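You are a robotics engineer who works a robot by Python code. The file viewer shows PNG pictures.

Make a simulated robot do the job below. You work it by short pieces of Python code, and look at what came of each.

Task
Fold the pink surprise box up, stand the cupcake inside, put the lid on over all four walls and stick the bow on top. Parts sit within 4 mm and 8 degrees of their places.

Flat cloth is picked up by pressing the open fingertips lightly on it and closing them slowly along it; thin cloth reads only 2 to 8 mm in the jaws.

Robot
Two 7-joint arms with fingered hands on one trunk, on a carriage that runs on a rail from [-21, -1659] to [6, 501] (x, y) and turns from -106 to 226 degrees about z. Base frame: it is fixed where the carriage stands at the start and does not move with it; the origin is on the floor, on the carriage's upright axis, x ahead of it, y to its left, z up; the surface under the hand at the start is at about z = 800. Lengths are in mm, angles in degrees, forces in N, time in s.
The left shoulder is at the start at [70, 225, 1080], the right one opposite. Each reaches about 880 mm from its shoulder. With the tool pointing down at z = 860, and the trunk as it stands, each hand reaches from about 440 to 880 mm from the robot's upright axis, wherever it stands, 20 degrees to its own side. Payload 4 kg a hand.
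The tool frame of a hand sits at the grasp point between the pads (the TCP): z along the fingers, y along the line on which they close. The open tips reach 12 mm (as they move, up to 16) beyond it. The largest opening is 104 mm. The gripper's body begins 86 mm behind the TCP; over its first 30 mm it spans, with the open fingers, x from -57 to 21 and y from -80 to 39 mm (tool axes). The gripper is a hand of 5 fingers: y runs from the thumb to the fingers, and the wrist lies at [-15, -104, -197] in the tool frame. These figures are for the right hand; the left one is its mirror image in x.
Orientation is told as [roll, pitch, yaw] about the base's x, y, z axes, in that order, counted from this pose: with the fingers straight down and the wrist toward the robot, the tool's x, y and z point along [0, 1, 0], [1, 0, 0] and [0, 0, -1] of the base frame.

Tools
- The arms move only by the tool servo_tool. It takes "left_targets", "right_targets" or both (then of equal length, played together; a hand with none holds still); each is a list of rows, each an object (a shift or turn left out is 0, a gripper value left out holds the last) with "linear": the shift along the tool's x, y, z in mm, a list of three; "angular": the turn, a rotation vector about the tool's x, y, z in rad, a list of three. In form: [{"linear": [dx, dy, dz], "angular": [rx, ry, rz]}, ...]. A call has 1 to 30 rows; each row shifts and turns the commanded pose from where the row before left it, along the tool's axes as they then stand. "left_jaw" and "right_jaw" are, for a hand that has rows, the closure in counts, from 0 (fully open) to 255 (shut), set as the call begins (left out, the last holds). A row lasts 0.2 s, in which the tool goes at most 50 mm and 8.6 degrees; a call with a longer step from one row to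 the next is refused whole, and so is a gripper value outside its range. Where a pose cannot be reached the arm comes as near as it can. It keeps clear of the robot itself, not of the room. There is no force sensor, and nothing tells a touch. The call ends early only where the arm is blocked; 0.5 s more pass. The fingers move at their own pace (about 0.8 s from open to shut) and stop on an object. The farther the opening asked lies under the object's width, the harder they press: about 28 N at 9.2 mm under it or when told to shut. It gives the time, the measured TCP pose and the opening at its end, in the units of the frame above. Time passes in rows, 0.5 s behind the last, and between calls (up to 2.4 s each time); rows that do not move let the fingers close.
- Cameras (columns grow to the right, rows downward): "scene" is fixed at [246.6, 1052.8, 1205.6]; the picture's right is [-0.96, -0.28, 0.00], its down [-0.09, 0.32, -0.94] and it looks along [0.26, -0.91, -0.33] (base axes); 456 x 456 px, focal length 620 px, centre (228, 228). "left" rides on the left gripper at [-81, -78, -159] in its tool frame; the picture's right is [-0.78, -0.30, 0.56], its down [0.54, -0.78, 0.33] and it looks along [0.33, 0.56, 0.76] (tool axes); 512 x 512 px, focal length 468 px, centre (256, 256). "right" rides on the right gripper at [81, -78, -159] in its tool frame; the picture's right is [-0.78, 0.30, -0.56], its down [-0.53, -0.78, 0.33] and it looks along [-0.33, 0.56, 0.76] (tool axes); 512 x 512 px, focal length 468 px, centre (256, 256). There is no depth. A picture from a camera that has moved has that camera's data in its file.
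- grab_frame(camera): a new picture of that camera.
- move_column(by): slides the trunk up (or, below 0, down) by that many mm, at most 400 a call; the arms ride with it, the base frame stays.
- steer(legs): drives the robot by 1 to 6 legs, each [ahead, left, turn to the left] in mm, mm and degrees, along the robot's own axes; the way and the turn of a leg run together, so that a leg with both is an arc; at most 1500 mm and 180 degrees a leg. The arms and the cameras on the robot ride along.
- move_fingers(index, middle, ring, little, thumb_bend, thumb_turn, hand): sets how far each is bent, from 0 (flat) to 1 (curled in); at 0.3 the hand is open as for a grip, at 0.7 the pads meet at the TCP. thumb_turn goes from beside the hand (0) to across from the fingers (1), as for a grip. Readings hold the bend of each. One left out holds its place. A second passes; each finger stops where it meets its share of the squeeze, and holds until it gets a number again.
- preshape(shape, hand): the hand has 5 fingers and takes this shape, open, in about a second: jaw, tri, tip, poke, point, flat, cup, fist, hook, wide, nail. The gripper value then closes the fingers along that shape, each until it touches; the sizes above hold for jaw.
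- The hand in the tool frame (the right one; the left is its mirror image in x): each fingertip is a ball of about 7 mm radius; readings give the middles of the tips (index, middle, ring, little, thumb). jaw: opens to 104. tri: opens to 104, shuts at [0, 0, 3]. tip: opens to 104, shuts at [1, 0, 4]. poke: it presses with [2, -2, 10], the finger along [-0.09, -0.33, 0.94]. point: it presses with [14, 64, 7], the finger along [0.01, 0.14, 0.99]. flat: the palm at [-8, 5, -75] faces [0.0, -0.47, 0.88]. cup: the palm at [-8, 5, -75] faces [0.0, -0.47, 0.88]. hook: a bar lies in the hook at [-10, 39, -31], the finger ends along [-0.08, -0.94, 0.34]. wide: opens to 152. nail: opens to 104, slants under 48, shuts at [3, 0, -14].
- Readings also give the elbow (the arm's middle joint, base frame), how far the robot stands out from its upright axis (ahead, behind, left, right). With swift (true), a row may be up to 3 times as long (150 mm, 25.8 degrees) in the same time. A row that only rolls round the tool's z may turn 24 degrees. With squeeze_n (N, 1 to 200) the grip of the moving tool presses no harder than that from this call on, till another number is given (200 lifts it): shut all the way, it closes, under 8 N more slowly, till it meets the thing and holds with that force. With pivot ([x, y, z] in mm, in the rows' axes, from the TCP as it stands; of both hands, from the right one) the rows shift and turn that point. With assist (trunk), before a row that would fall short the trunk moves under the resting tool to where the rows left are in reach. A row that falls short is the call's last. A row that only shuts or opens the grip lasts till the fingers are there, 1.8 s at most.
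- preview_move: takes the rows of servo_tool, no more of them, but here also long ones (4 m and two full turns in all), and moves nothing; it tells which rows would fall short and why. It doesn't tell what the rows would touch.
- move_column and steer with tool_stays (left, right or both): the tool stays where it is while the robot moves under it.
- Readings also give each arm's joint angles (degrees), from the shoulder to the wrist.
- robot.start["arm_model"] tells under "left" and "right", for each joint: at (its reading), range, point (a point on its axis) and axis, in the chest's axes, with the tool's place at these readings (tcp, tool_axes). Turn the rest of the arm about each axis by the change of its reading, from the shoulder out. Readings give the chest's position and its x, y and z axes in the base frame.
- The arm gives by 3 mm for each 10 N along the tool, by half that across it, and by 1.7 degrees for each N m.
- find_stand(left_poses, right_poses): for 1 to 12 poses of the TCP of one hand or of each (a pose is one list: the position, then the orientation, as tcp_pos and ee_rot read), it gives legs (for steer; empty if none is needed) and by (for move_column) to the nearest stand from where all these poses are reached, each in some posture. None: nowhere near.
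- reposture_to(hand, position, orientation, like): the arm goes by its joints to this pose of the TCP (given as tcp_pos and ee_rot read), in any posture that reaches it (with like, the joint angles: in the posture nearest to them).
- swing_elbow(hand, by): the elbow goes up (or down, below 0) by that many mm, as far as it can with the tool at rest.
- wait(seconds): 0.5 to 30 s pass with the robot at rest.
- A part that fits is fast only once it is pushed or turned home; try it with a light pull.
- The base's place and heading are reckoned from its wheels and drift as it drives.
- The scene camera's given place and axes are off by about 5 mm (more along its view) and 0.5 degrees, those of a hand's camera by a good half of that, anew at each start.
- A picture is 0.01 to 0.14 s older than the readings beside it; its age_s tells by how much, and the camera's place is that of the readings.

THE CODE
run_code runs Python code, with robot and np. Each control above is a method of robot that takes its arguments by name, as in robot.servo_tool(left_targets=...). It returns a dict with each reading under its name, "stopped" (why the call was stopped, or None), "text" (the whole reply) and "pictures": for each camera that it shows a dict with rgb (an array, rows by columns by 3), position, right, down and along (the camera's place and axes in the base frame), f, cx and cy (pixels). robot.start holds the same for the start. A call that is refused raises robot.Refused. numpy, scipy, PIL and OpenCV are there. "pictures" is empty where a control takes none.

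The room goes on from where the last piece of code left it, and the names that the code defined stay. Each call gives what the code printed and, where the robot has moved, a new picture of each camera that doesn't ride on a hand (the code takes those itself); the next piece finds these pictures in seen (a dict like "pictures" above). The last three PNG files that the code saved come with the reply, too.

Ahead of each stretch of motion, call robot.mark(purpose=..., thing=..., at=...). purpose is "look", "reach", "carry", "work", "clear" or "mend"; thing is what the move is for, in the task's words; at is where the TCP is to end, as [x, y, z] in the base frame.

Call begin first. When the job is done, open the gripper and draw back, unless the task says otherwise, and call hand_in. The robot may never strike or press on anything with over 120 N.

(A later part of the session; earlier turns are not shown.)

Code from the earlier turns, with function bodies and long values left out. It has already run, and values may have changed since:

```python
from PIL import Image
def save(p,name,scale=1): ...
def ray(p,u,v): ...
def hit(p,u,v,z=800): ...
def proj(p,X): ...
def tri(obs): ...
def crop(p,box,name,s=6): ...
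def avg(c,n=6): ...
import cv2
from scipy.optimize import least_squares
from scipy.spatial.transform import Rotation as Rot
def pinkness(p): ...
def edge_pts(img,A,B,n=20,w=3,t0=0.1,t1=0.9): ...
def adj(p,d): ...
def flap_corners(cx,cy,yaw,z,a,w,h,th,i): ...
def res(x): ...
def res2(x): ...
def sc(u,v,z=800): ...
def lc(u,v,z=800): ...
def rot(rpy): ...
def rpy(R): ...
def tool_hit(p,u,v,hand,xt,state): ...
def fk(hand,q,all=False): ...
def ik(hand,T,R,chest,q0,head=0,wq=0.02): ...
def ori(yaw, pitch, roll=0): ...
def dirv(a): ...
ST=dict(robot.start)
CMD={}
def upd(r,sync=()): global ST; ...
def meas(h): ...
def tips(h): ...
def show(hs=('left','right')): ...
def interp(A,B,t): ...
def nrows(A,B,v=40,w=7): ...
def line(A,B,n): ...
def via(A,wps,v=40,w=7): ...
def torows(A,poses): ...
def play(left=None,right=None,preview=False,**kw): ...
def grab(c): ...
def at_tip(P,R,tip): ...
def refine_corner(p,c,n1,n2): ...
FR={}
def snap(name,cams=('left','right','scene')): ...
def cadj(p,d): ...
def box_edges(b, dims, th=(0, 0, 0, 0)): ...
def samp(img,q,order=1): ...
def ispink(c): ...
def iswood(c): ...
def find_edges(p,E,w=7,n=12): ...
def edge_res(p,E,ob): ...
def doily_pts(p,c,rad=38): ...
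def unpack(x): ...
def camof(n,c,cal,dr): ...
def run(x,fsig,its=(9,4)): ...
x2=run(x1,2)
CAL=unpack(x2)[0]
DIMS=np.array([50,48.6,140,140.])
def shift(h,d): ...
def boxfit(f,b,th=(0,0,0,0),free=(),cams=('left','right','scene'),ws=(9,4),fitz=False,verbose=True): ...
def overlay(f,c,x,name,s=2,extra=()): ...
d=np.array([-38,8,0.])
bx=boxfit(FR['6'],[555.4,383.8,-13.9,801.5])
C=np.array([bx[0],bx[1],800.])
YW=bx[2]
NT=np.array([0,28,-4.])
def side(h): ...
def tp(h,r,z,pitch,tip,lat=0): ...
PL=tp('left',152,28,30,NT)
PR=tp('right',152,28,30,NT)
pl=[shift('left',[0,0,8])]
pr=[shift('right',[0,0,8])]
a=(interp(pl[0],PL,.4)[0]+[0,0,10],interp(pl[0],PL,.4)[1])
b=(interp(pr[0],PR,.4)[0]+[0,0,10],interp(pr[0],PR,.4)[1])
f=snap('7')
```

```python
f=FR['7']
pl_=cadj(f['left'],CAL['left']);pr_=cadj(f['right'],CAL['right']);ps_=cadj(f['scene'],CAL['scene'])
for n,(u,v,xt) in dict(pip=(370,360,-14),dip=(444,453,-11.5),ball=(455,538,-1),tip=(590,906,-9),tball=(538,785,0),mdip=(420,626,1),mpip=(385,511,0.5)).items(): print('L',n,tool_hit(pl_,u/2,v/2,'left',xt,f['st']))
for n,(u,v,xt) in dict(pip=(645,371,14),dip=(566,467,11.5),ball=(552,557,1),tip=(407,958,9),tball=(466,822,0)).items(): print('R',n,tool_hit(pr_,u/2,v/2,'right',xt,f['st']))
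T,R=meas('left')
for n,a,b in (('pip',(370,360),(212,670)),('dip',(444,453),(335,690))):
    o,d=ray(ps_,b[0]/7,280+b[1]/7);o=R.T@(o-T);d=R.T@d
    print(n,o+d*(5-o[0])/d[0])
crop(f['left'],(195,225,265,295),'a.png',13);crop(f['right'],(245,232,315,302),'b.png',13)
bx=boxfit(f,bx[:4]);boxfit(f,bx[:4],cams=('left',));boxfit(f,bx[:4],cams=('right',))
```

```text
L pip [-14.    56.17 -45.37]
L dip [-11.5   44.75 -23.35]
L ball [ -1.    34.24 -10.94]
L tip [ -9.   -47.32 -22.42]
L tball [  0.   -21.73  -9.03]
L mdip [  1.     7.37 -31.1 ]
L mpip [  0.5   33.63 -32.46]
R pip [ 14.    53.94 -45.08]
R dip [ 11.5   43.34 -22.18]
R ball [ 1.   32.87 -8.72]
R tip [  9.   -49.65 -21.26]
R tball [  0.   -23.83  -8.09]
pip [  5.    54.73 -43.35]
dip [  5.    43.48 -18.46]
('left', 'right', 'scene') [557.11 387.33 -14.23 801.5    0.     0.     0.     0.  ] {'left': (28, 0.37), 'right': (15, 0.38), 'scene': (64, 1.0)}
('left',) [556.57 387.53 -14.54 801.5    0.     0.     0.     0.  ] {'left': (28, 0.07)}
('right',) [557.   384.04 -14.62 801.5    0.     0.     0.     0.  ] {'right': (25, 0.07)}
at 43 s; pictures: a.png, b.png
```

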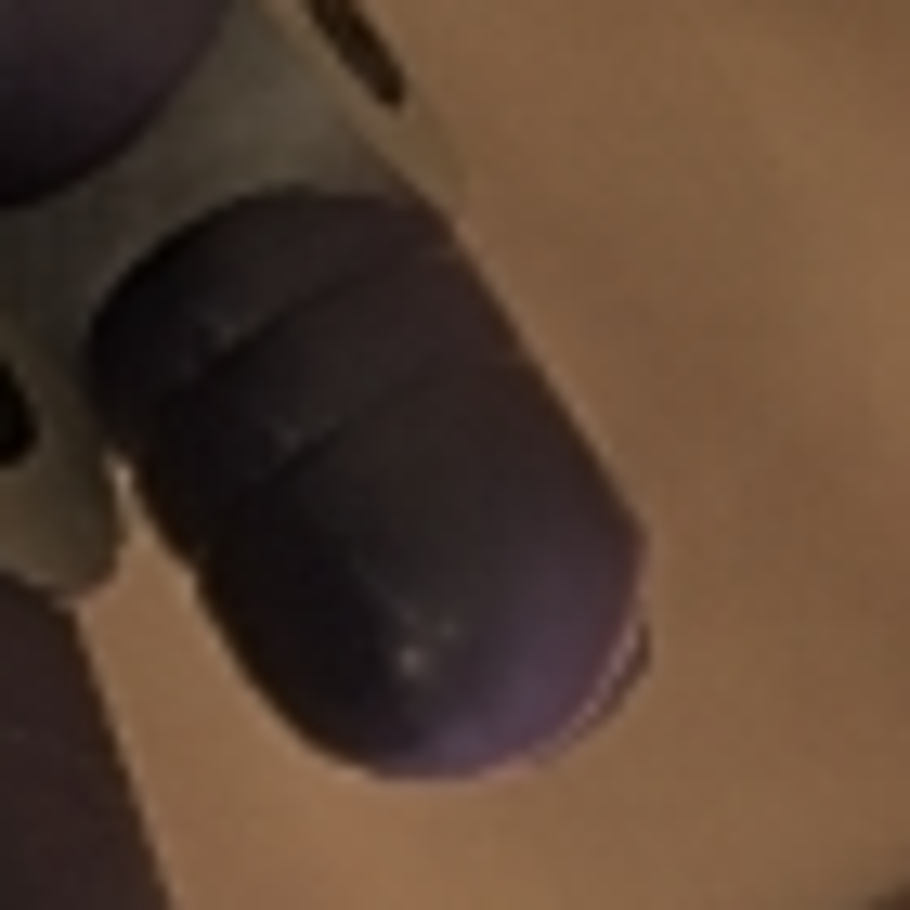

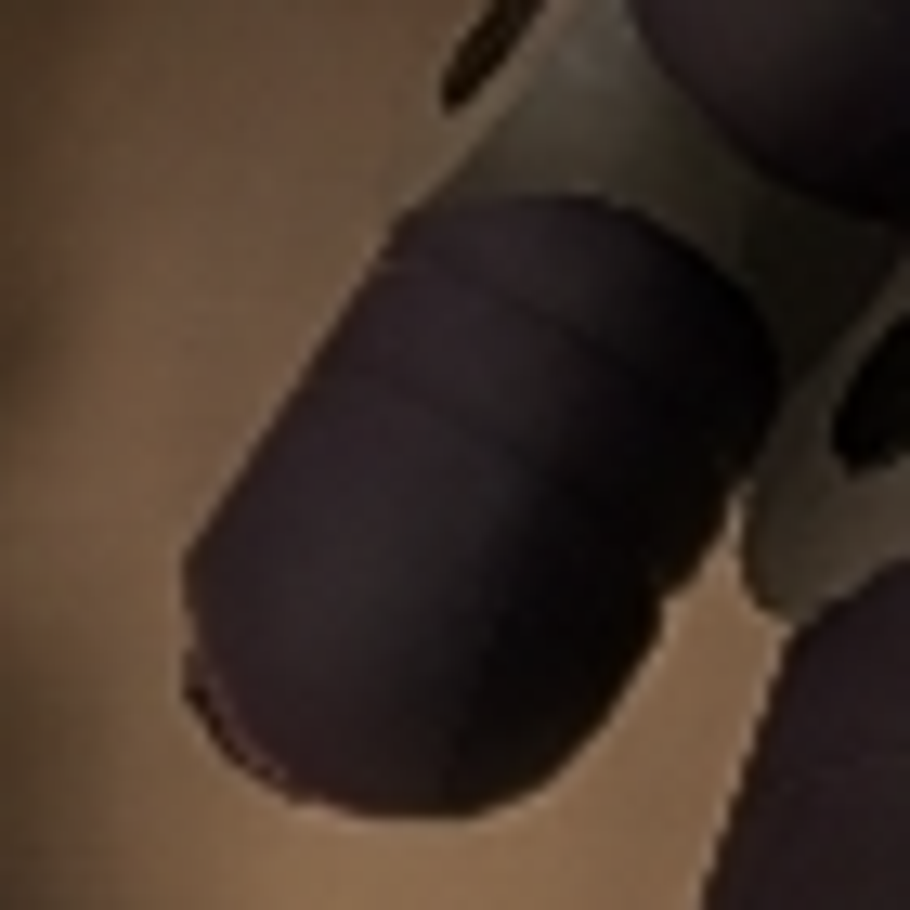

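```python
names=['0','3','4','5','6','7']
BB={'0':[556,386,-16.9],'3':[555.8,382.4,-14],'4':[555.6,382.2,-13.8],'5':[555.4,383.8,-13.9],'6':[555.7,386,-14.5],'7':[556.8,385.8,-14.5]}
TIPOBS=[('left','4',[-0.7,58,2.2],(229.3,230.5)),('right','4',[0.7,58,2.2],(276.2,237.2)),('left','7',[-1.5,28.6,-13.3],(228.1,268.3)),('right','7',[1.5,28.2,-14.0],(276.5,278.3)),
 ('left','7',[-0.5,-29.3,-14.7],(269.3,396.5)),('right','7',[0.5,-29.3,-15],(232.5,415.5))]
hn=[(n,c) for n in names for c in('left','right') if (n,c)!=('0','right')]
def unpack(x):
    cal={c:x[7*i:7*i+7] for i,c in enumerate(('left','right','scene'))}
    k=25+3*len(names)
    return cal,x[21],x[22:25],{n:np.r_[x[25+3*i:28+3*i],x[21]] for i,n in enumerate(names)},{h:x[k+6*i:k+6*i+6] for i,h in enumerate(hn)}
def camof(n,c,cal,dr,nz):
    d=cal[c].copy()
    if (n,c) in nz: d[:6]+=nz[n,c]
    p=cadj(FR[n][c],d)
    if n=='0' and c!='scene':
        Rz=Rot.from_euler('z',dr[2],degrees=True).as_matrix();o=np.array([3,325,0.])
        p['position']=o+Rz@(p['position']-o)+[dr[0],dr[1],0]
        for k in('right','down','along'):p[k]=Rz@p[k]
    return p
x=np.r_[CAL['left'],CAL['right'],CAL['scene'],801.5,0.5,2,0,np.concatenate([BB[n] for n in names]),np.zeros(6*len(hn))]
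for w in (9,4):
    cal,z,dr,bb,nz=unpack(x)
    OB={(n,c):find_edges(camof(n,c,cal,dr,nz),box_edges(bb[n],DIMS),w=w if c!='scene' else 4) for n in names for c in('left','right','scene') if (n,c)!=('0','right')}
    def fres(x):
        cal,z,dr,bb,nz=unpack(x);r=[]
        for (n,c),ob in OB.items(): r+=list(edge_res(camof(n,c,cal,dr,nz),box_edges(bb[n],DIMS),ob)/(1.0 if c!='scene' else 2))
        for c,k in(('left',.6),('right',.6),('scene',1)): r+=list(cal[c]/(k*np.array([3,3,7,.35,.35,.35,2])))
        r+=list(dr/[2,4,.3])+[(z-802)/5]
        for h in hn: r+=list(nz[h]/[.6,.6,.6,.1,.1,.1])
        for c,n,t,uv in TIPOBS:
            s4=FR[n]['st'];r+=list((proj(cadj(FR[n][c],cal[c]),np.array(s4[c+'_tcp_pos'])+rot(s4[c+'_ee_rot'])@np.array(t))-uv)/1.5)
        return np.array(r)
    s=least_squares(fres,x,loss='soft_l1');x=s.x
cal,z,dr,bb,nz=unpack(x)
print(cal,z,dr,bb,s.cost,s.fun[-12:]*1.5)
print({h:np.round(nz[h],1) for h in hn[-4:]})
CAL={c:cal[c].copy() for c in cal};ZT=z
f=FR['7'];bl=boxfit(f,bb['7'],cams=('left',));br=boxfit(f,bb['7'],cams=('right',))
def rl(P,h,b): 
    d=np.array(P)-[b[0],b[1],800];a=b[2]+(90 if h=='left' else -90);return np.array([d@dirv(a),d@dirv(b[2]),d[2]])
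print(rl(tips('left')[0],'left',bl),rl(tips('right')[0],'right',br))
pr_=cadj(f['right'],CAL['right'])
print('lid',[rl(hit(pr_,u/2,v/2,824),'right',br) for u,v in((549,418),(690,422))],hit(pr_,549/2,418/2,824),hit(pr_,513/2,417/2,800))
```

```text
{'left': array([-0.85,  2.07, -5.59, -0.12,  0.1 ,  0.04, -0.43]), 'right': array([3.74, 0.68, 3.63, 0.14, 0.19, 0.02, 0.3 ]), 'scene': array([ 1.23, -6.71,  4.65, -0.07, -0.09, -0.06, -1.33])} 806.9701774302733 [ 3.6   1.99 -0.12] {'0': array([555.99, 386.44, -16.93, 806.97]), '3': array([556.03, 383.03, -14.  , 806.97]), '4': array([556.05, 382.98, -13.95, 806.97]), '5': array([555.63, 382.97, -13.84, 806.97]), '6': array([555.93, 385.68, -14.9 , 806.97]), '7': array([556.35, 385.09, -14.57, 806.97])} 39.425109911012655 [ 4.13 -0.38 -4.14 -0.87  2.06  2.91 -0.83  2.   -1.09  1.62  1.27  1.94]
{('6', 'left'): array([-0. , -0.4, -0.6,  0.1,  0. , -0. ]), ('6', 'right'): array([ 0.1, -0. ,  0.9,  0. ,  0. ,  0. ]), ('7', 'left'): array([ 0.1,  0.2,  0.1, -0. ,  0. ,  0. ]), ('7', 'right'): array([ 0.2,  0.5, -0.3, -0.1,  0. , -0. ])}
('left',) [556.54 385.3  -14.52 806.97   0.     0.     0.     0.  ] {'left': (29, 0.19)}
('right',) [556.83 384.52 -14.57 806.97   0.     0.     0.     0.  ] {'right': (25, 0.28)}
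[156.59   0.35  36.6 ] [155.64  -0.05  37.48]
lid [array([181.72,  13.07,  24.  ]), array([200.6, -15.9,  24. ])] [523.78 205.36 824.  ] [523.48 205.12 800.  ]
at 43 s; pictures: none, as the robot has not moved
```

```python
def fres(x):
    cal,z,dr,bb,nz=unpack(x);r=[]
    for (n,c),ob in OB.items(): r+=list(edge_res(camof(n,c,cal,dr,nz),box_edges(bb[n],DIMS),ob)/(1.0 if c!='scene' else 2))
    for c,k in(('left',.6),('right',.6),('scene',1)): r+=list(cal[c]/(k*np.array([3,3,7,.35,.35,.35,2])))
    r+=list(dr/[2,4,.3])+[(z-801.5)/.3]
    for h in hn: r+=list(nz[h]/[.6,.6,.6,.1,.1,.1])
    e=[]
    for c,n,t,uv in TIPOBS:
        s4=FR[n]['st'];e.append(proj(cadj(FR[n][c],cal[c]),np.array(s4[c+'_tcp_pos'])+rot(s4[c+'_ee_rot'])@np.array(t))-uv)
    e=np.array(e);r+=list(((e[0::2]*[-1,1]-e[1::2])/2).ravel())+list(e.ravel()/6)
    return np.array(r)
s=least_squares(fres,x);x=s.x
cal,z,dr,bb,nz=unpack(x)
print(cal,z,dr,bb,s.cost,s.fun[-12:]*6)
CAL={c:cal[c].copy() for c in cal};ZT=801.5
bl=boxfit(f,bb['7'],cams=('left',));br=boxfit(f,bb['7'],cams=('right',))
print(rl(tips('left')[0],'left',bl),rl(tips('right')[0],'right',br))
pr_=cadj(f['right'],CAL['right'])
print('lid',[rl(hit(pr_,u/2,v/2,824),'right',br) for u,v in((549,418),(690,422))],hit(pr_,549/2,418/2,824),hit(pr_,513/2,417/2,800))
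```

```text
{'left': array([-0.21,  1.35, -0.55, -0.16,  0.14,  0.08, -0.28]), 'right': array([2.99, 0.11, 8.37, 0.12, 0.21, 0.04, 0.6 ]), 'scene': array([ 1.83, -2.67,  4.8 , -0.15, -0.07, -0.08, -1.2 ])} 801.598139403329 [ 0.06  1.06 -0.1 ] {'0': array([555.22, 386.63, -16.95, 801.6 ]), '3': array([555.07, 383.24, -14.03, 801.6 ]), '4': array([555.1 , 383.21, -13.99, 801.6 ]), '5': array([554.72, 383.18, -13.87, 801.6 ]), '6': array([555.04, 385.86, -14.92, 801.6 ]), '7': array([555.5 , 385.37, -14.62, 801.6 ])} 37.350041527614046 [ 1.94  0.15 -2.25 -0.37 -0.46  4.7   1.5   3.87 -2.72  7.86  2.77  8.87]
('left',) [555.77 386.06 -14.54 801.6    0.     0.     0.     0.  ] {'left': (29, 0.2)}
('right',) [555.79 384.2  -14.6  801.6    0.     0.     0.     0.  ] {'right': (25, 0.26)}
[156.05   1.22  36.6 ] [155.06   0.96  37.48]
lid [array([180.53,  14.84,  24.  ]), array([198.88, -13.32,  24.  ])] [524.66 205.75 824.  ] [524.12 205.45 800.  ]
at 43 s; pictures: none, as the robot has not moved
```

```python
BH={'left':bl.copy(),'right':br.copy()}
def tp(h,r,z,pitch,tip,lat=0):
    b=BH[h];a=b[2]+(90 if h=='left' else -90)
    return at_tip(np.array([b[0],b[1],800+z])+dirv(a)*r+dirv(b[2])*lat,ori(a,pitch),tip)
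def slant(t):
    def g(a):
        pr,fl=np.radians(a);an=np.array([pr,pr+fl,pr+fl*1.62]);Ls=np.array([45,25,18])
        return [28-Ls@np.sin(an)-t[1],-80+Ls@np.cos(an)-t[2]]
    a=least_squares(g,[-30,50]).x;return a[0]+1.62*a[1]
def tipnow(h): return np.array(ST[h+'_fingertips'][0])
def where():
    for h in('left','right'): print(h,'tip r,lat,h',rl(tips(h)[0],h,BH[h]),'tool',tipnow(h),'err',np.round(rl(meas(h)[0],h,BH[h])-rl(CMD[h][0],h,BH[h]),1),'bend',ST[h+'_bend'][0])
print(slant([0,28.4,-13.6]))
NT=np.array([0,34.5,-11.])
PL=tp('left',151,18,22,NT,-8);PR=tp('right',151,18,22,NT,-8)
play(left=line(CMD['left'],PL,4),right=line(CMD['right'],PR,4),left_jaw=120,right_jaw=120);show();where()
print(ST['left_fingertips'],ST['right_fingertips'],slant(tipnow('left')),slant(tipnow('right')))
f=snap('8');save(f['left'],'a.png',2);save(f['right'],'b.png',2);crop(f['scene'],(0,280,140,420),'c.png',7)
```

```text
63.865533782158046
left tcp [576.1 498.9 820.8] err [-0.77 -0.38  0.08] rerr [-0.36  0.19 -0.4 ] gap 54.5 q [61.5, 31.9, -81.3, 81.3, -124.9, 88.3, -53.7]
right tcp [519.4 275.1 821.7] err [0.31 0.07 0.98] rerr [0.31 0.01 0.13] gap 54.4 q [63.8, 16.8, -88.4, 82.4, -116.4, 95.6, -8.6]
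left tip r,lat,h [150.12  -8.01  16.32] tool [-0.4 34.8 -9.5] err [-0.6 -0.7  0.1] bend 0.54
right tip r,lat,h [149.88  -7.85  16.7 ] tool [-0.2 34.4 -8.7] err [-0.1  0.3  1. ] bend 0.55
[[-0.4, 34.8, -9.5], [9.3, -4.1, -47.3], [24.4, -6.4, -56.0], [37.0, -9.1, -61.5], [0.1, -34.9, -10.2]] [[-0.2, 34.4, -8.7], [-8.6, -2.7, -47.6], [-24.9, -6.8, -55.5], [-37.1, -7.0, -61.3], [0.4, -35.9, -10.1]] 50.99432240757438 49.990947687621116
at 47 s; pictures: scene, a.png, b.png, c.png
```

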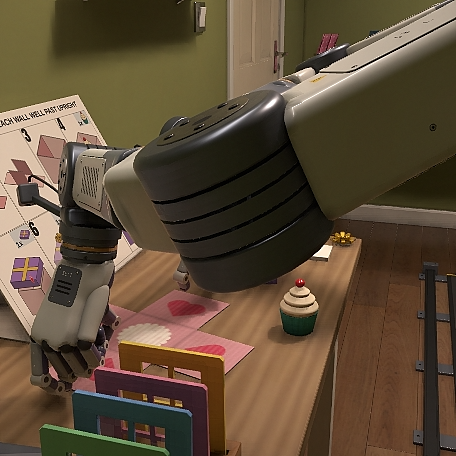

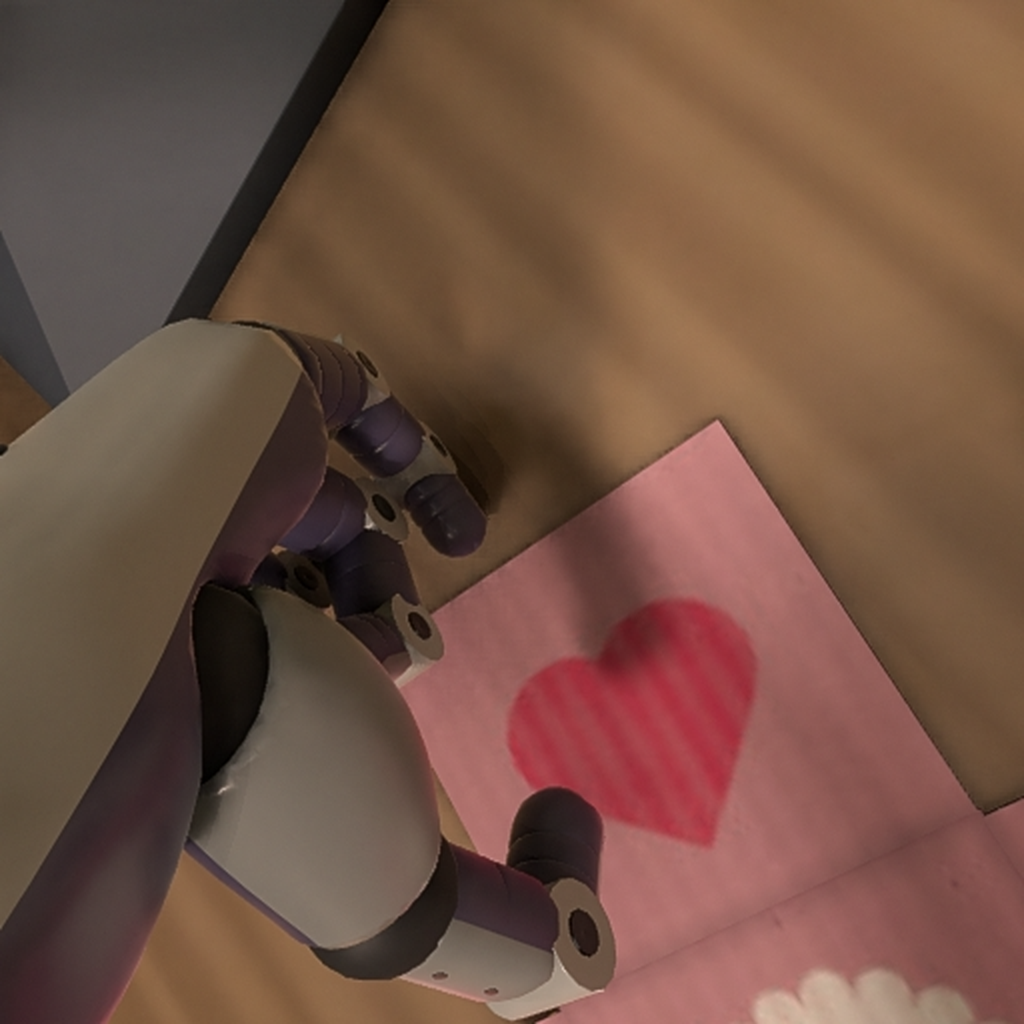

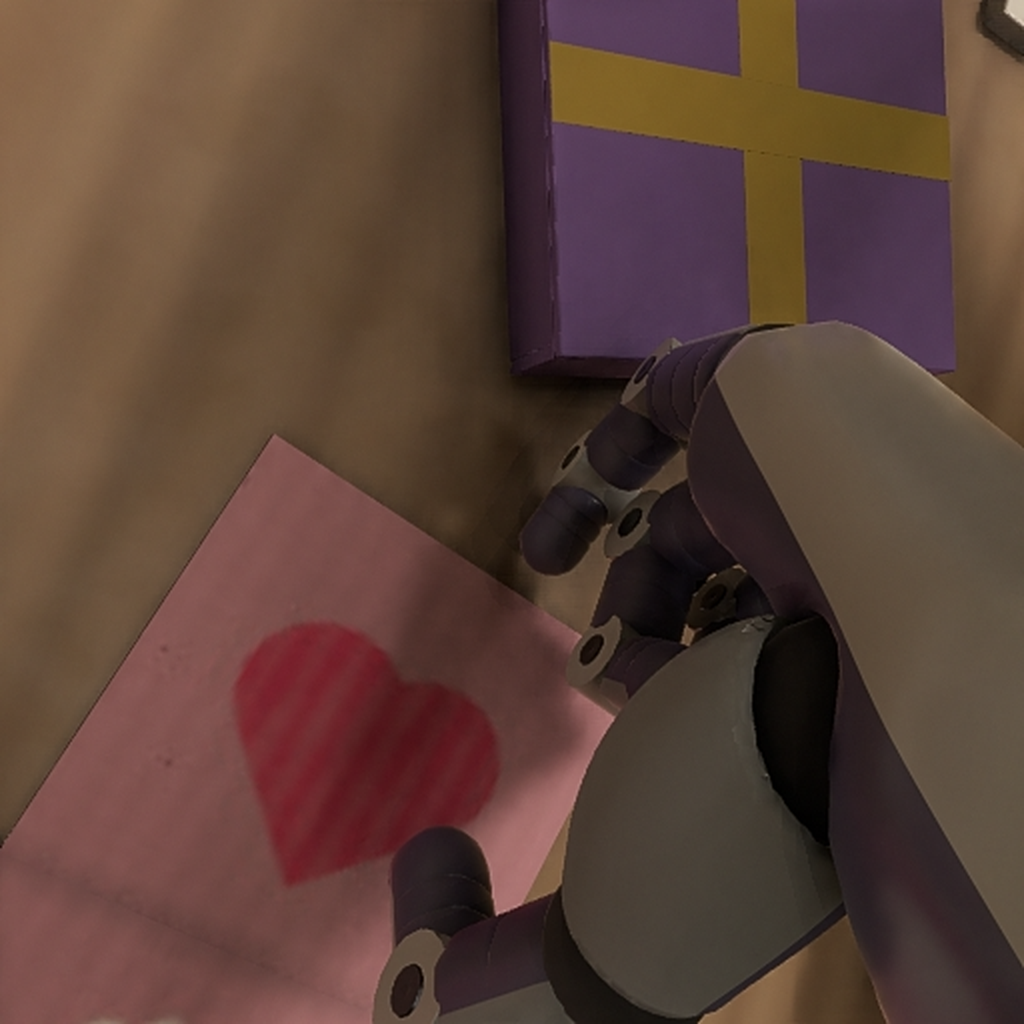

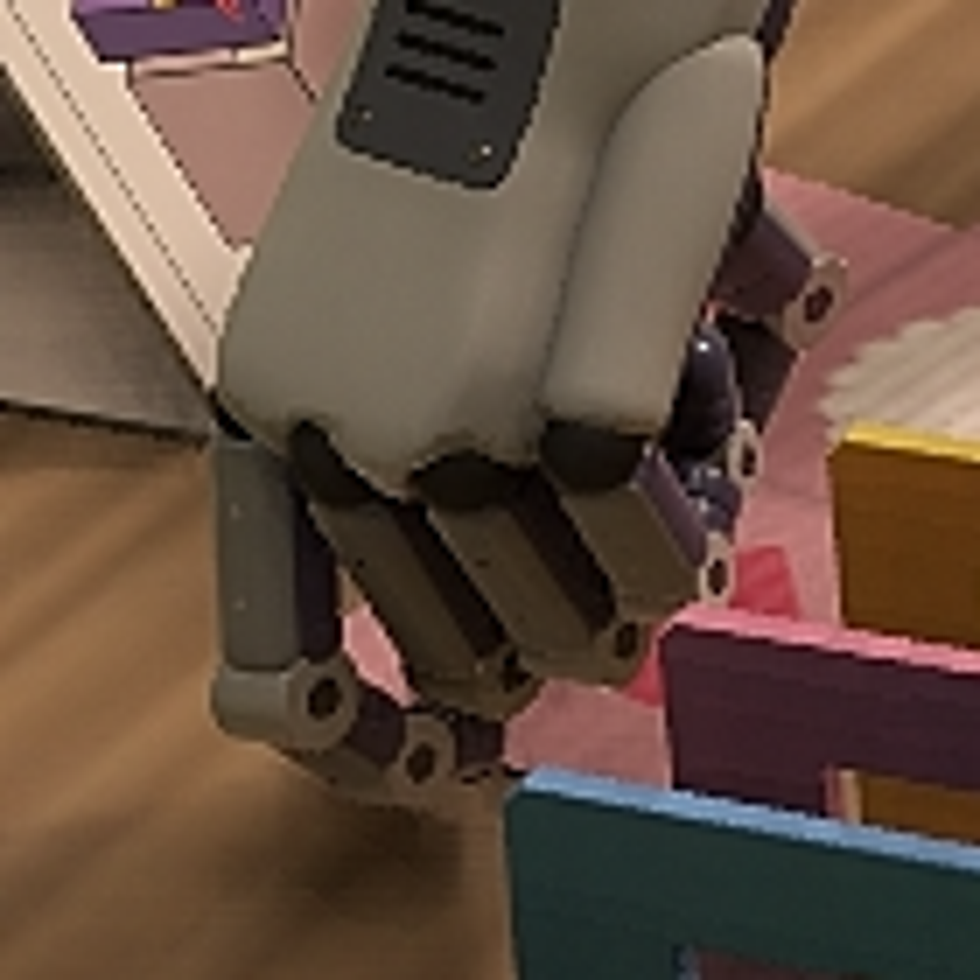

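```python
NT=np.array([0,34.6,-9.2])
BH['left']=boxfit(f,BH['left'][:4],cams=('left',));BH['right']=boxfit(f,BH['right'][:4],cams=('right',))
def both(seq,tip=None,**kw):
    tip=NT if tip is None else tip
    return play(left=[tp('left',r,z,p,tip*[-1,1,1],lat) for r,z,p,lat in seq],right=[tp('right',r,z,p,tip,lat) for r,z,p,lat in seq],**kw)
robot.mark(purpose='work',thing='side walls of the pink box, get the nails under',at=[float(x) for x in tp('right',142,6.5,22,NT,-8)[0]])
both([(150,12,22,-8),(150,8.5,22,-8),(149.5,6.5,22,-8)]);where()
both([(147.5,6.5,22,-8),(145.5,6.5,22,-8),(143.5,6.5,22,-8),(142,6.5,22,-8)]);where()
f=snap('9');crop(f['left'],(170,190,350,370),'a.png',5);crop(f['right'],(140,190,320,370),'b.png',5);crop(f['scene'],(0,280,140,420),'c.png',7)
boxfit(f,BH['left'][:4],cams=('left',),free=(1,));boxfit(f,BH['right'][:4],cams=('right',),free=(3,))
```

```text
('left',) [554.9 384.6 -14.4 801.6   0.    0.    0.    0. ] {'left': (22, 0.09)}
('right',) [554.94 385.26 -14.51 801.6    0.     0.     0.     0.  ] {'right': (21, 0.24)}
left tip r,lat,h [150.1   -8.72   7.67] tool [-0.1 33.6 -9.1] err [ 1.6 -1.1  1.1] bend 0.55
right tip r,lat,h [147.51  -7.93   8.2 ] tool [-0.2 34.4 -8.7] err [-1.6  0.3  2.3] bend 0.55
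left tip r,lat,h [145.14  -8.96   7.68] tool [ 0.  36.  -9.1] err [ 1.9 -1.1  1.7] bend 0.53
right tip r,lat,h [142.67  -8.39   6.48] tool [ 0.9 36.3 -8.2] err [-0.5 -1.3  1.7] bend 0.53
('left',) [553.69 384.96 -14.4  801.6    0.     0.29   0.     0.  ] {'left': (17, 0.04)}
('right',) [556.09 386.33 -14.46 801.6    0.     0.     0.     0.27] {'right': (17, 0.04)}
at 50 s; pictures: scene, a.png, b.png, c.png
```

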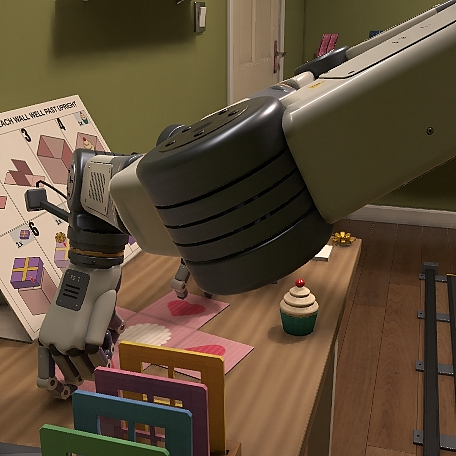

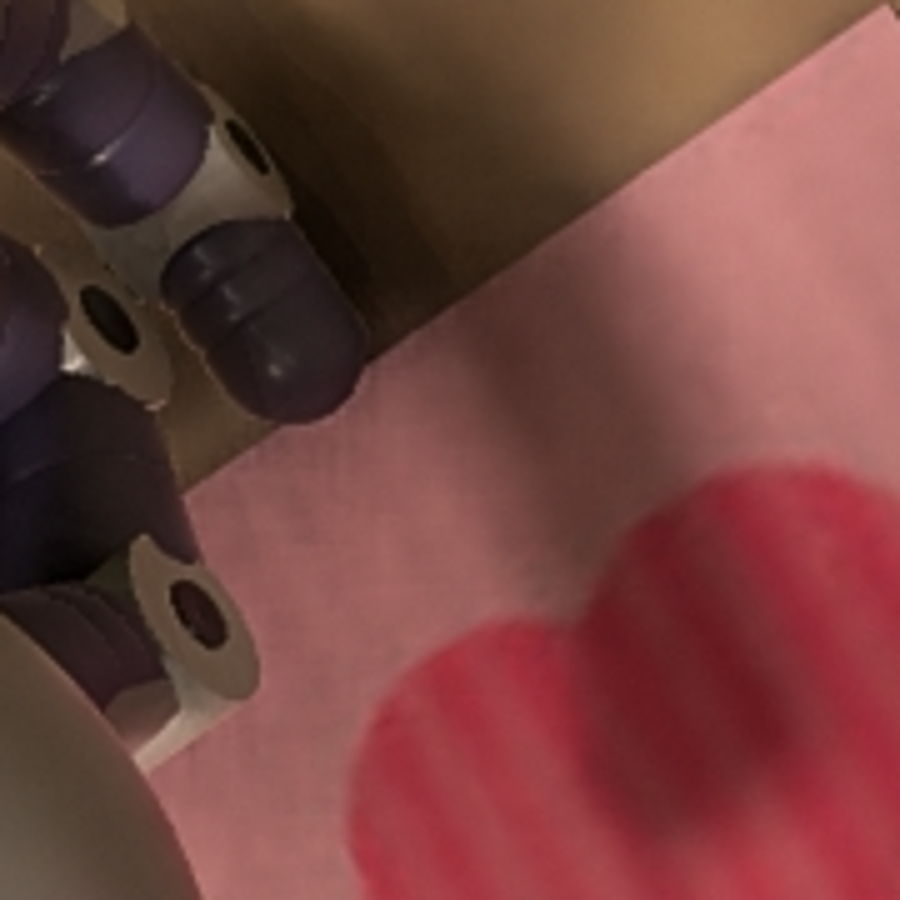

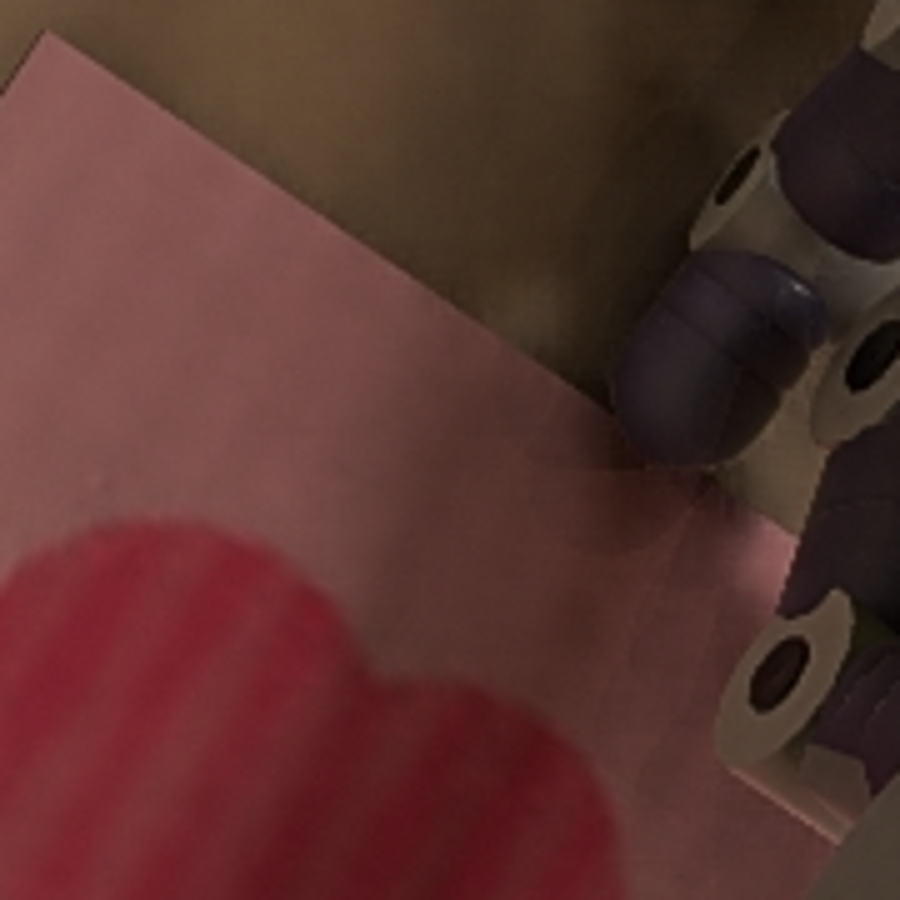

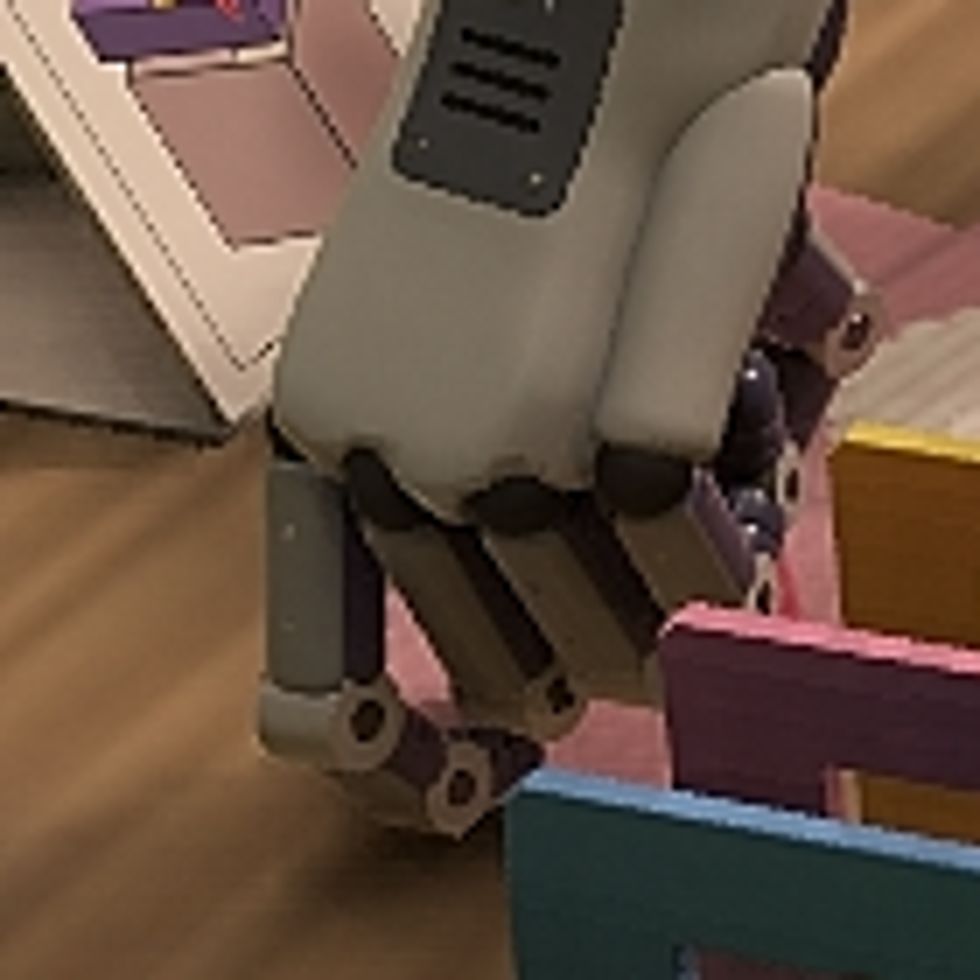

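```python
def arc(th,c=3.5,p0=22,kp=0,lat=-8):
    p=p0+kp*th;d=np.radians(p-22)
    orr,oh=4*np.cos(d)+6.5*np.sin(d),6.5*np.cos(d)-4*np.sin(d)
    t=np.radians(th);return (50+(90-c)*np.cos(t)+orr,1+(90-c)*np.sin(t)+oh,p,lat)
robot.mark(purpose='work',thing='side walls of the pink box, fold them up',at=[float(x) for x in tp('right',*arc(15)[:3],NT,-8)[0]])
both([(140.5,6.8,22,-8)]+[arc(t) for t in(1,3,6,10,15)]);where()
f=snap('10');save(f['left'],'a.png',2);save(f['right'],'b.png',2);crop(f['scene'],(0,260,270,420),'c.png',4)
```

```text
left tip r,lat,h [136.92  -8.02  29.7 ] tool [-0.1 34.1 -8.8] err [ 0.  -0.3  0.2] bend 0.54
right tip r,lat,h [135.31  -8.32  31.15] tool [ 0.4 34.1 -8.4] err [-1.5 -0.7  1.9] bend 0.54
at 52 s; pictures: scene, a.png, b.png, c.png
```

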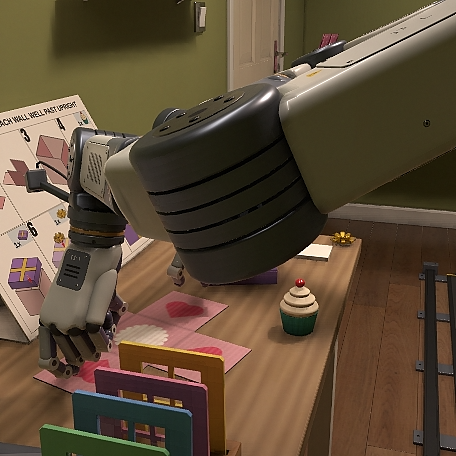

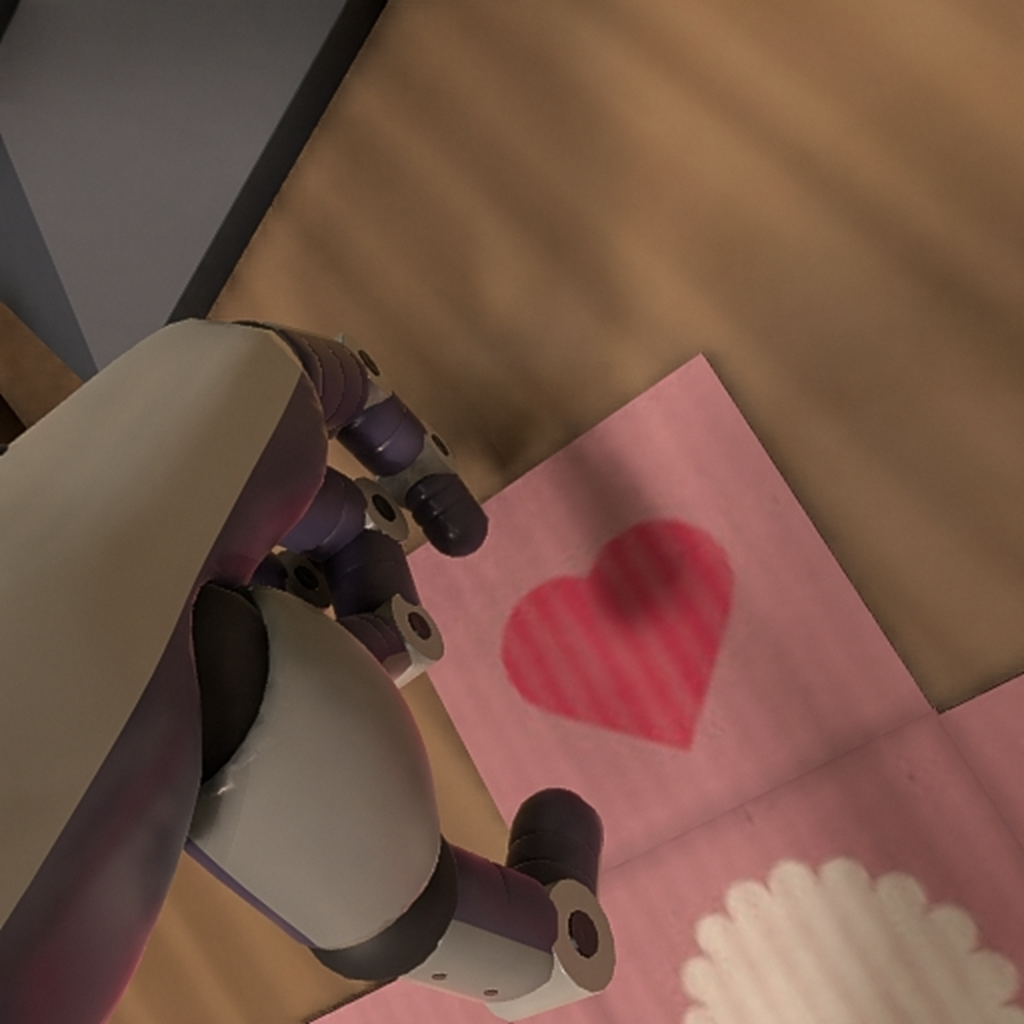

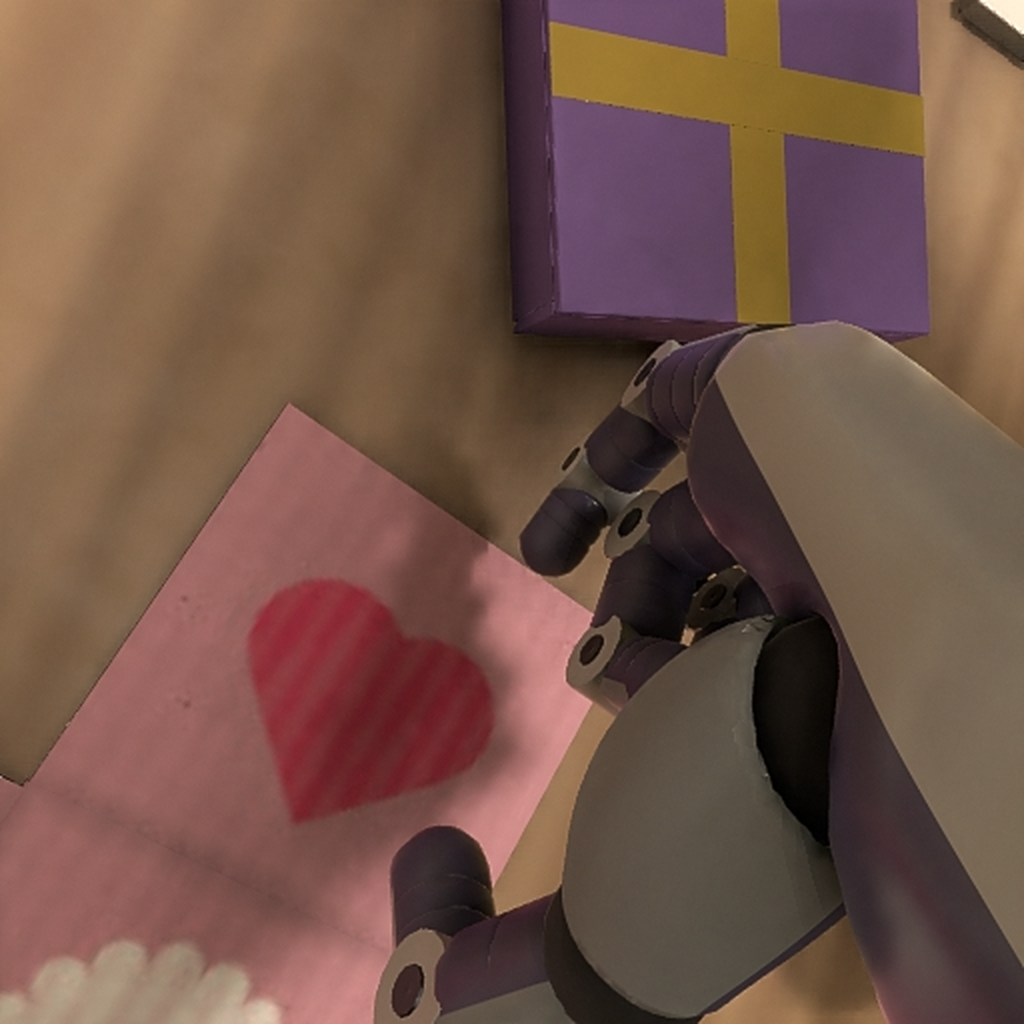

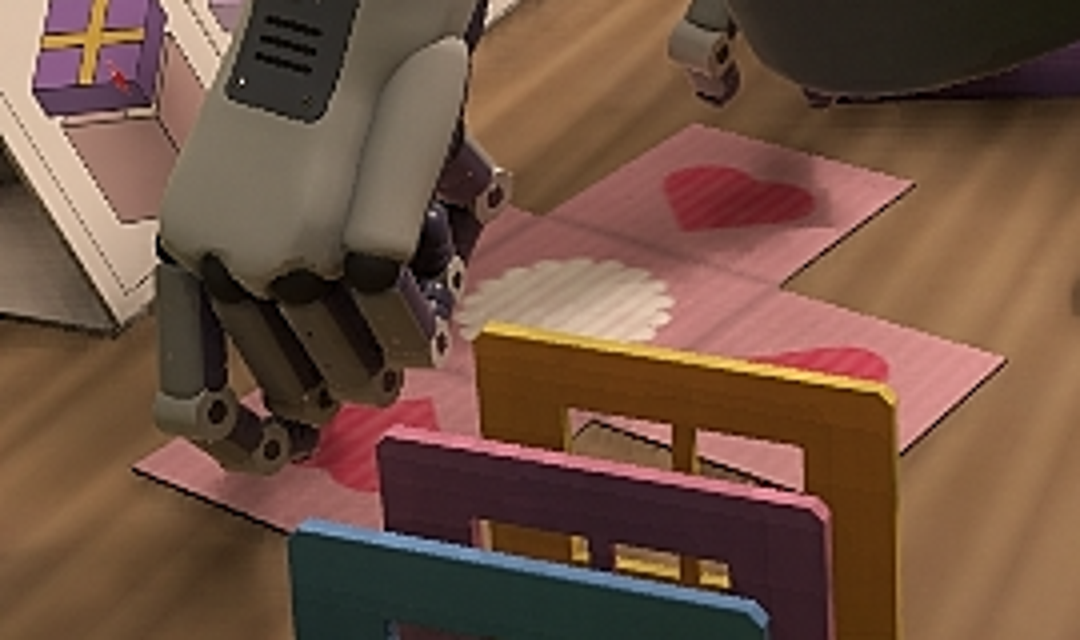

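```python
f=FR['10']
b0_=BH['left'][:4]+[2,8,0,0]
bl=boxfit(f,b0_,cams=('left',),ws=(14,6,4));br=boxfit(f,bl[:4],cams=('right',),ws=(10,6,4));bs=boxfit(f,bl[:4],cams=('scene',))
def flapang(f,h,b):
    p=cadj(f[h],CAL[h]);i=1 if h=='left' else 3
    x=np.r_[b[:4],0,0,0,0];E=box_edges(x[:4],DIMS,x[4:]);ob=find_edges(p,E,w=5,n=40)
    idx=[0,1,2,4+i]
    def g(y):
        xx=x.copy();xx[idx]=y;return edge_res(p,box_edges(xx[:4],DIMS,xx[4:]),ob)
    s=least_squares(g,x[idx],loss='soft_l1',f_scale=.2)
    print(h,s.x,np.bincount([o[0] for o in ob],minlength=12),np.sqrt(np.diag(np.linalg.pinv(s.jac.T@s.jac)))*.1)
for n in ('7','8','9'):
    for h in('left','right'): flapang(FR[n],h,BH[h])
flapang(f,'left',bl);flapang(f,'right',br)
crop(FR['9']['scene'],(30,355,100,410),'a.png',14)
save(FR['9']['left'],'b.png',2);save(FR['9']['right'],'c.png',2)
```

```text
('left',) [556.77 390.17 -15.05 801.6    0.     0.     0.     0.  ] {'left': (31, 0.46)}
('right',) [556.64 390.11 -15.36 801.6    0.     0.     0.     0.  ] {'right': (25, 0.31)}
('scene',) [557.06 389.78 -15.18 801.6    0.     0.     0.     0.  ] {'scene': (62, 0.25)}
left [555.8  386.08 -14.55   0.27] [ 0  0  2 40 39  6  2  0  0  0  0  0] [0.02 0.01 0.01 0.06]
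right [555.8  384.17 -14.7   -1.27] [ 0  0  0  0  0  0  0  0  0  8 34 40] [0.03 0.01 0.02 0.06]
left [554.95 384.74 -14.37  -0.44] [ 0  0  0 40 32  4  0  0  0  0  0  0] [0.02 0.02 0.01 0.07]
right [554.91 384.99 -14.59  -1.01] [ 0  0  0  0  0  0  0  0  0  6 22 40] [0.03 0.02 0.02 0.06]
left [553.79 385.26 -14.35  -0.5 ] [ 0  0  0 40 19  1  0  0  0  0  0  0] [0.03 0.06 0.02 0.16]
right [556.09 386.28 -14.48   0.11] [ 0  0  0  0  0  0  0  0  0  0 19 40] [0.03 0.2  0.05 0.62]
left [556.54 389.79 -15.24   1.43] [ 0  0  3 40 30 22  7  0  0  0  0  0] [0.01 0.01 0.01 0.04]
right [556.7  390.47 -15.23   1.21] [ 0  0  0  0  0  0  0  0  0 23 25 40] [0.02 0.01 0.01 0.04]
at 52 s; pictures: a.png, b.png, c.png
```

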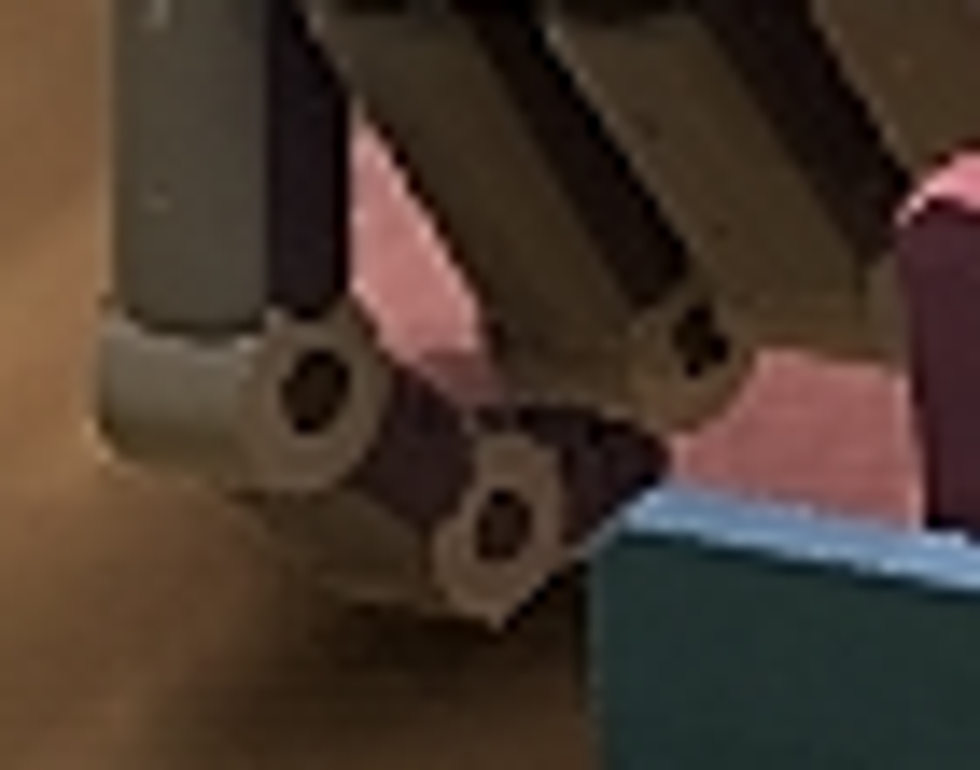

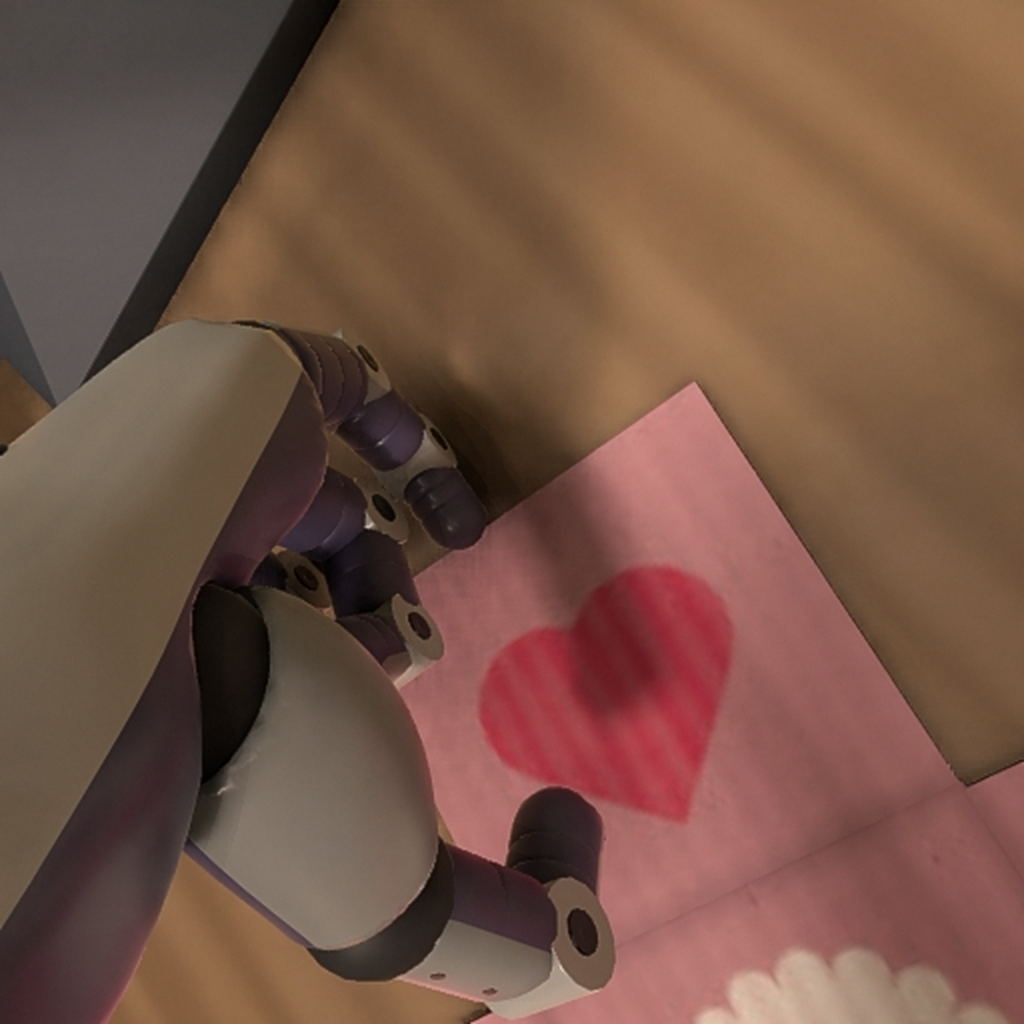

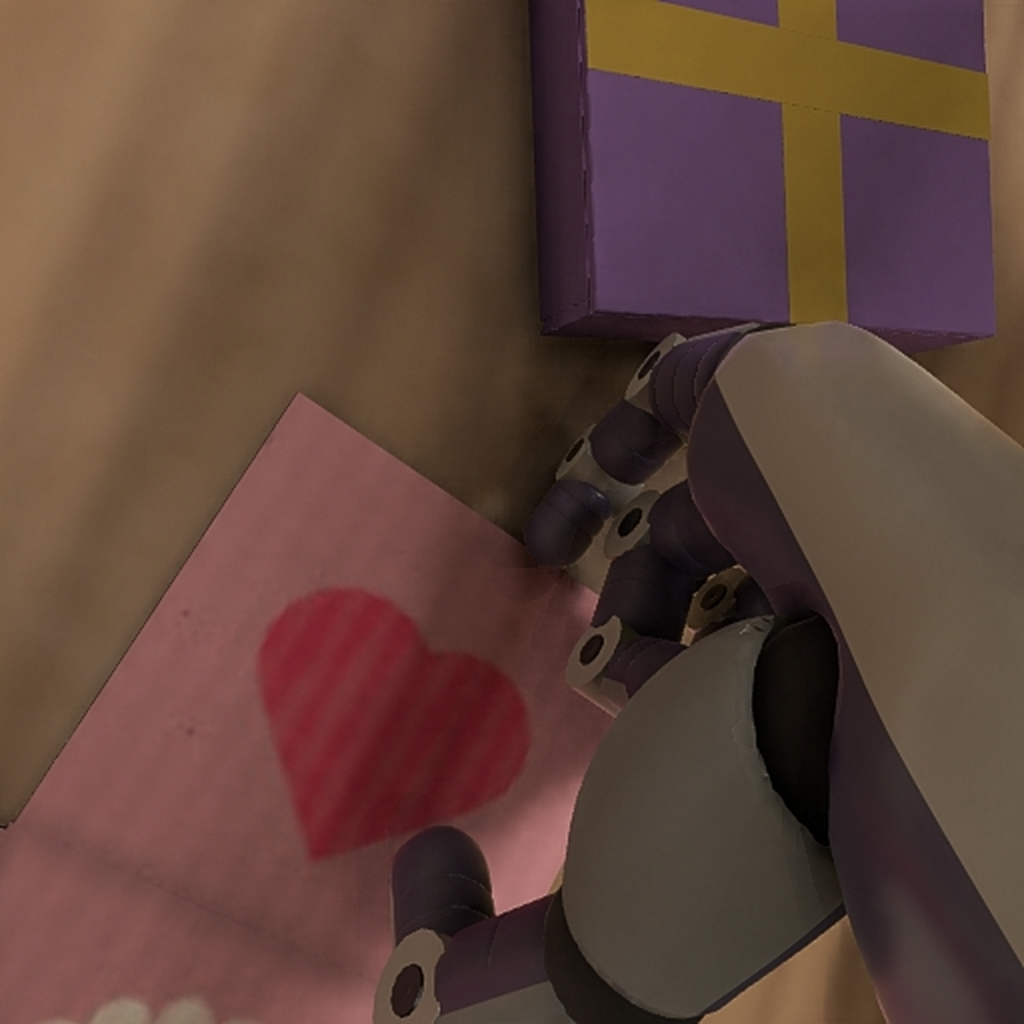

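```python
BH={h:np.array([556.7,390.1,-15.2,801.6,0,0,0,0]) for h in('left','right')}
NT=np.array([0,37.8,-6.3])
robot.mark(purpose='mend',thing='side walls of the pink box, get the nails under again',at=[float(x) for x in tp('right',143,7,22,NT,4)[0]])
both([(142,29,22,-4),(148,23,22,1),(150,16,22,4),(149.5,11,22,4)],left_jaw=105,right_jaw=105);where()
print(slant(tipnow('left')),slant(tipnow('right')))
f=snap('11');crop(f['left'],(170,190,350,370),'a.png',5);crop(f['right'],(140,190,320,370),'b.png',5);crop(f['scene'],(10,340,110,420),'c.png',10)
for h in BH: boxfit(f,BH[h][:4],cams=(h,))
```

```text
left tip r,lat,h [147.59   2.4    9.54] tool [-0.3 37.  -4.3] err [-0.4 -2.   0.3] bend 0.5
right tip r,lat,h [147.12   2.33   9.08] tool [-0.7 36.8 -3.7] err [-0.5 -1.   0.2] bend 0.5
39.29824638790556 38.2959608411081
('left',) [556.92 390.49 -15.3  801.6    0.     0.     0.     0.  ] {'left': (21, 0.09)}
('right',) [557.68 390.71 -15.41 801.6    0.     0.     0.     0.  ] {'right': (17, 0.04)}
at 54 s; pictures: scene, a.png, b.png, c.png
```

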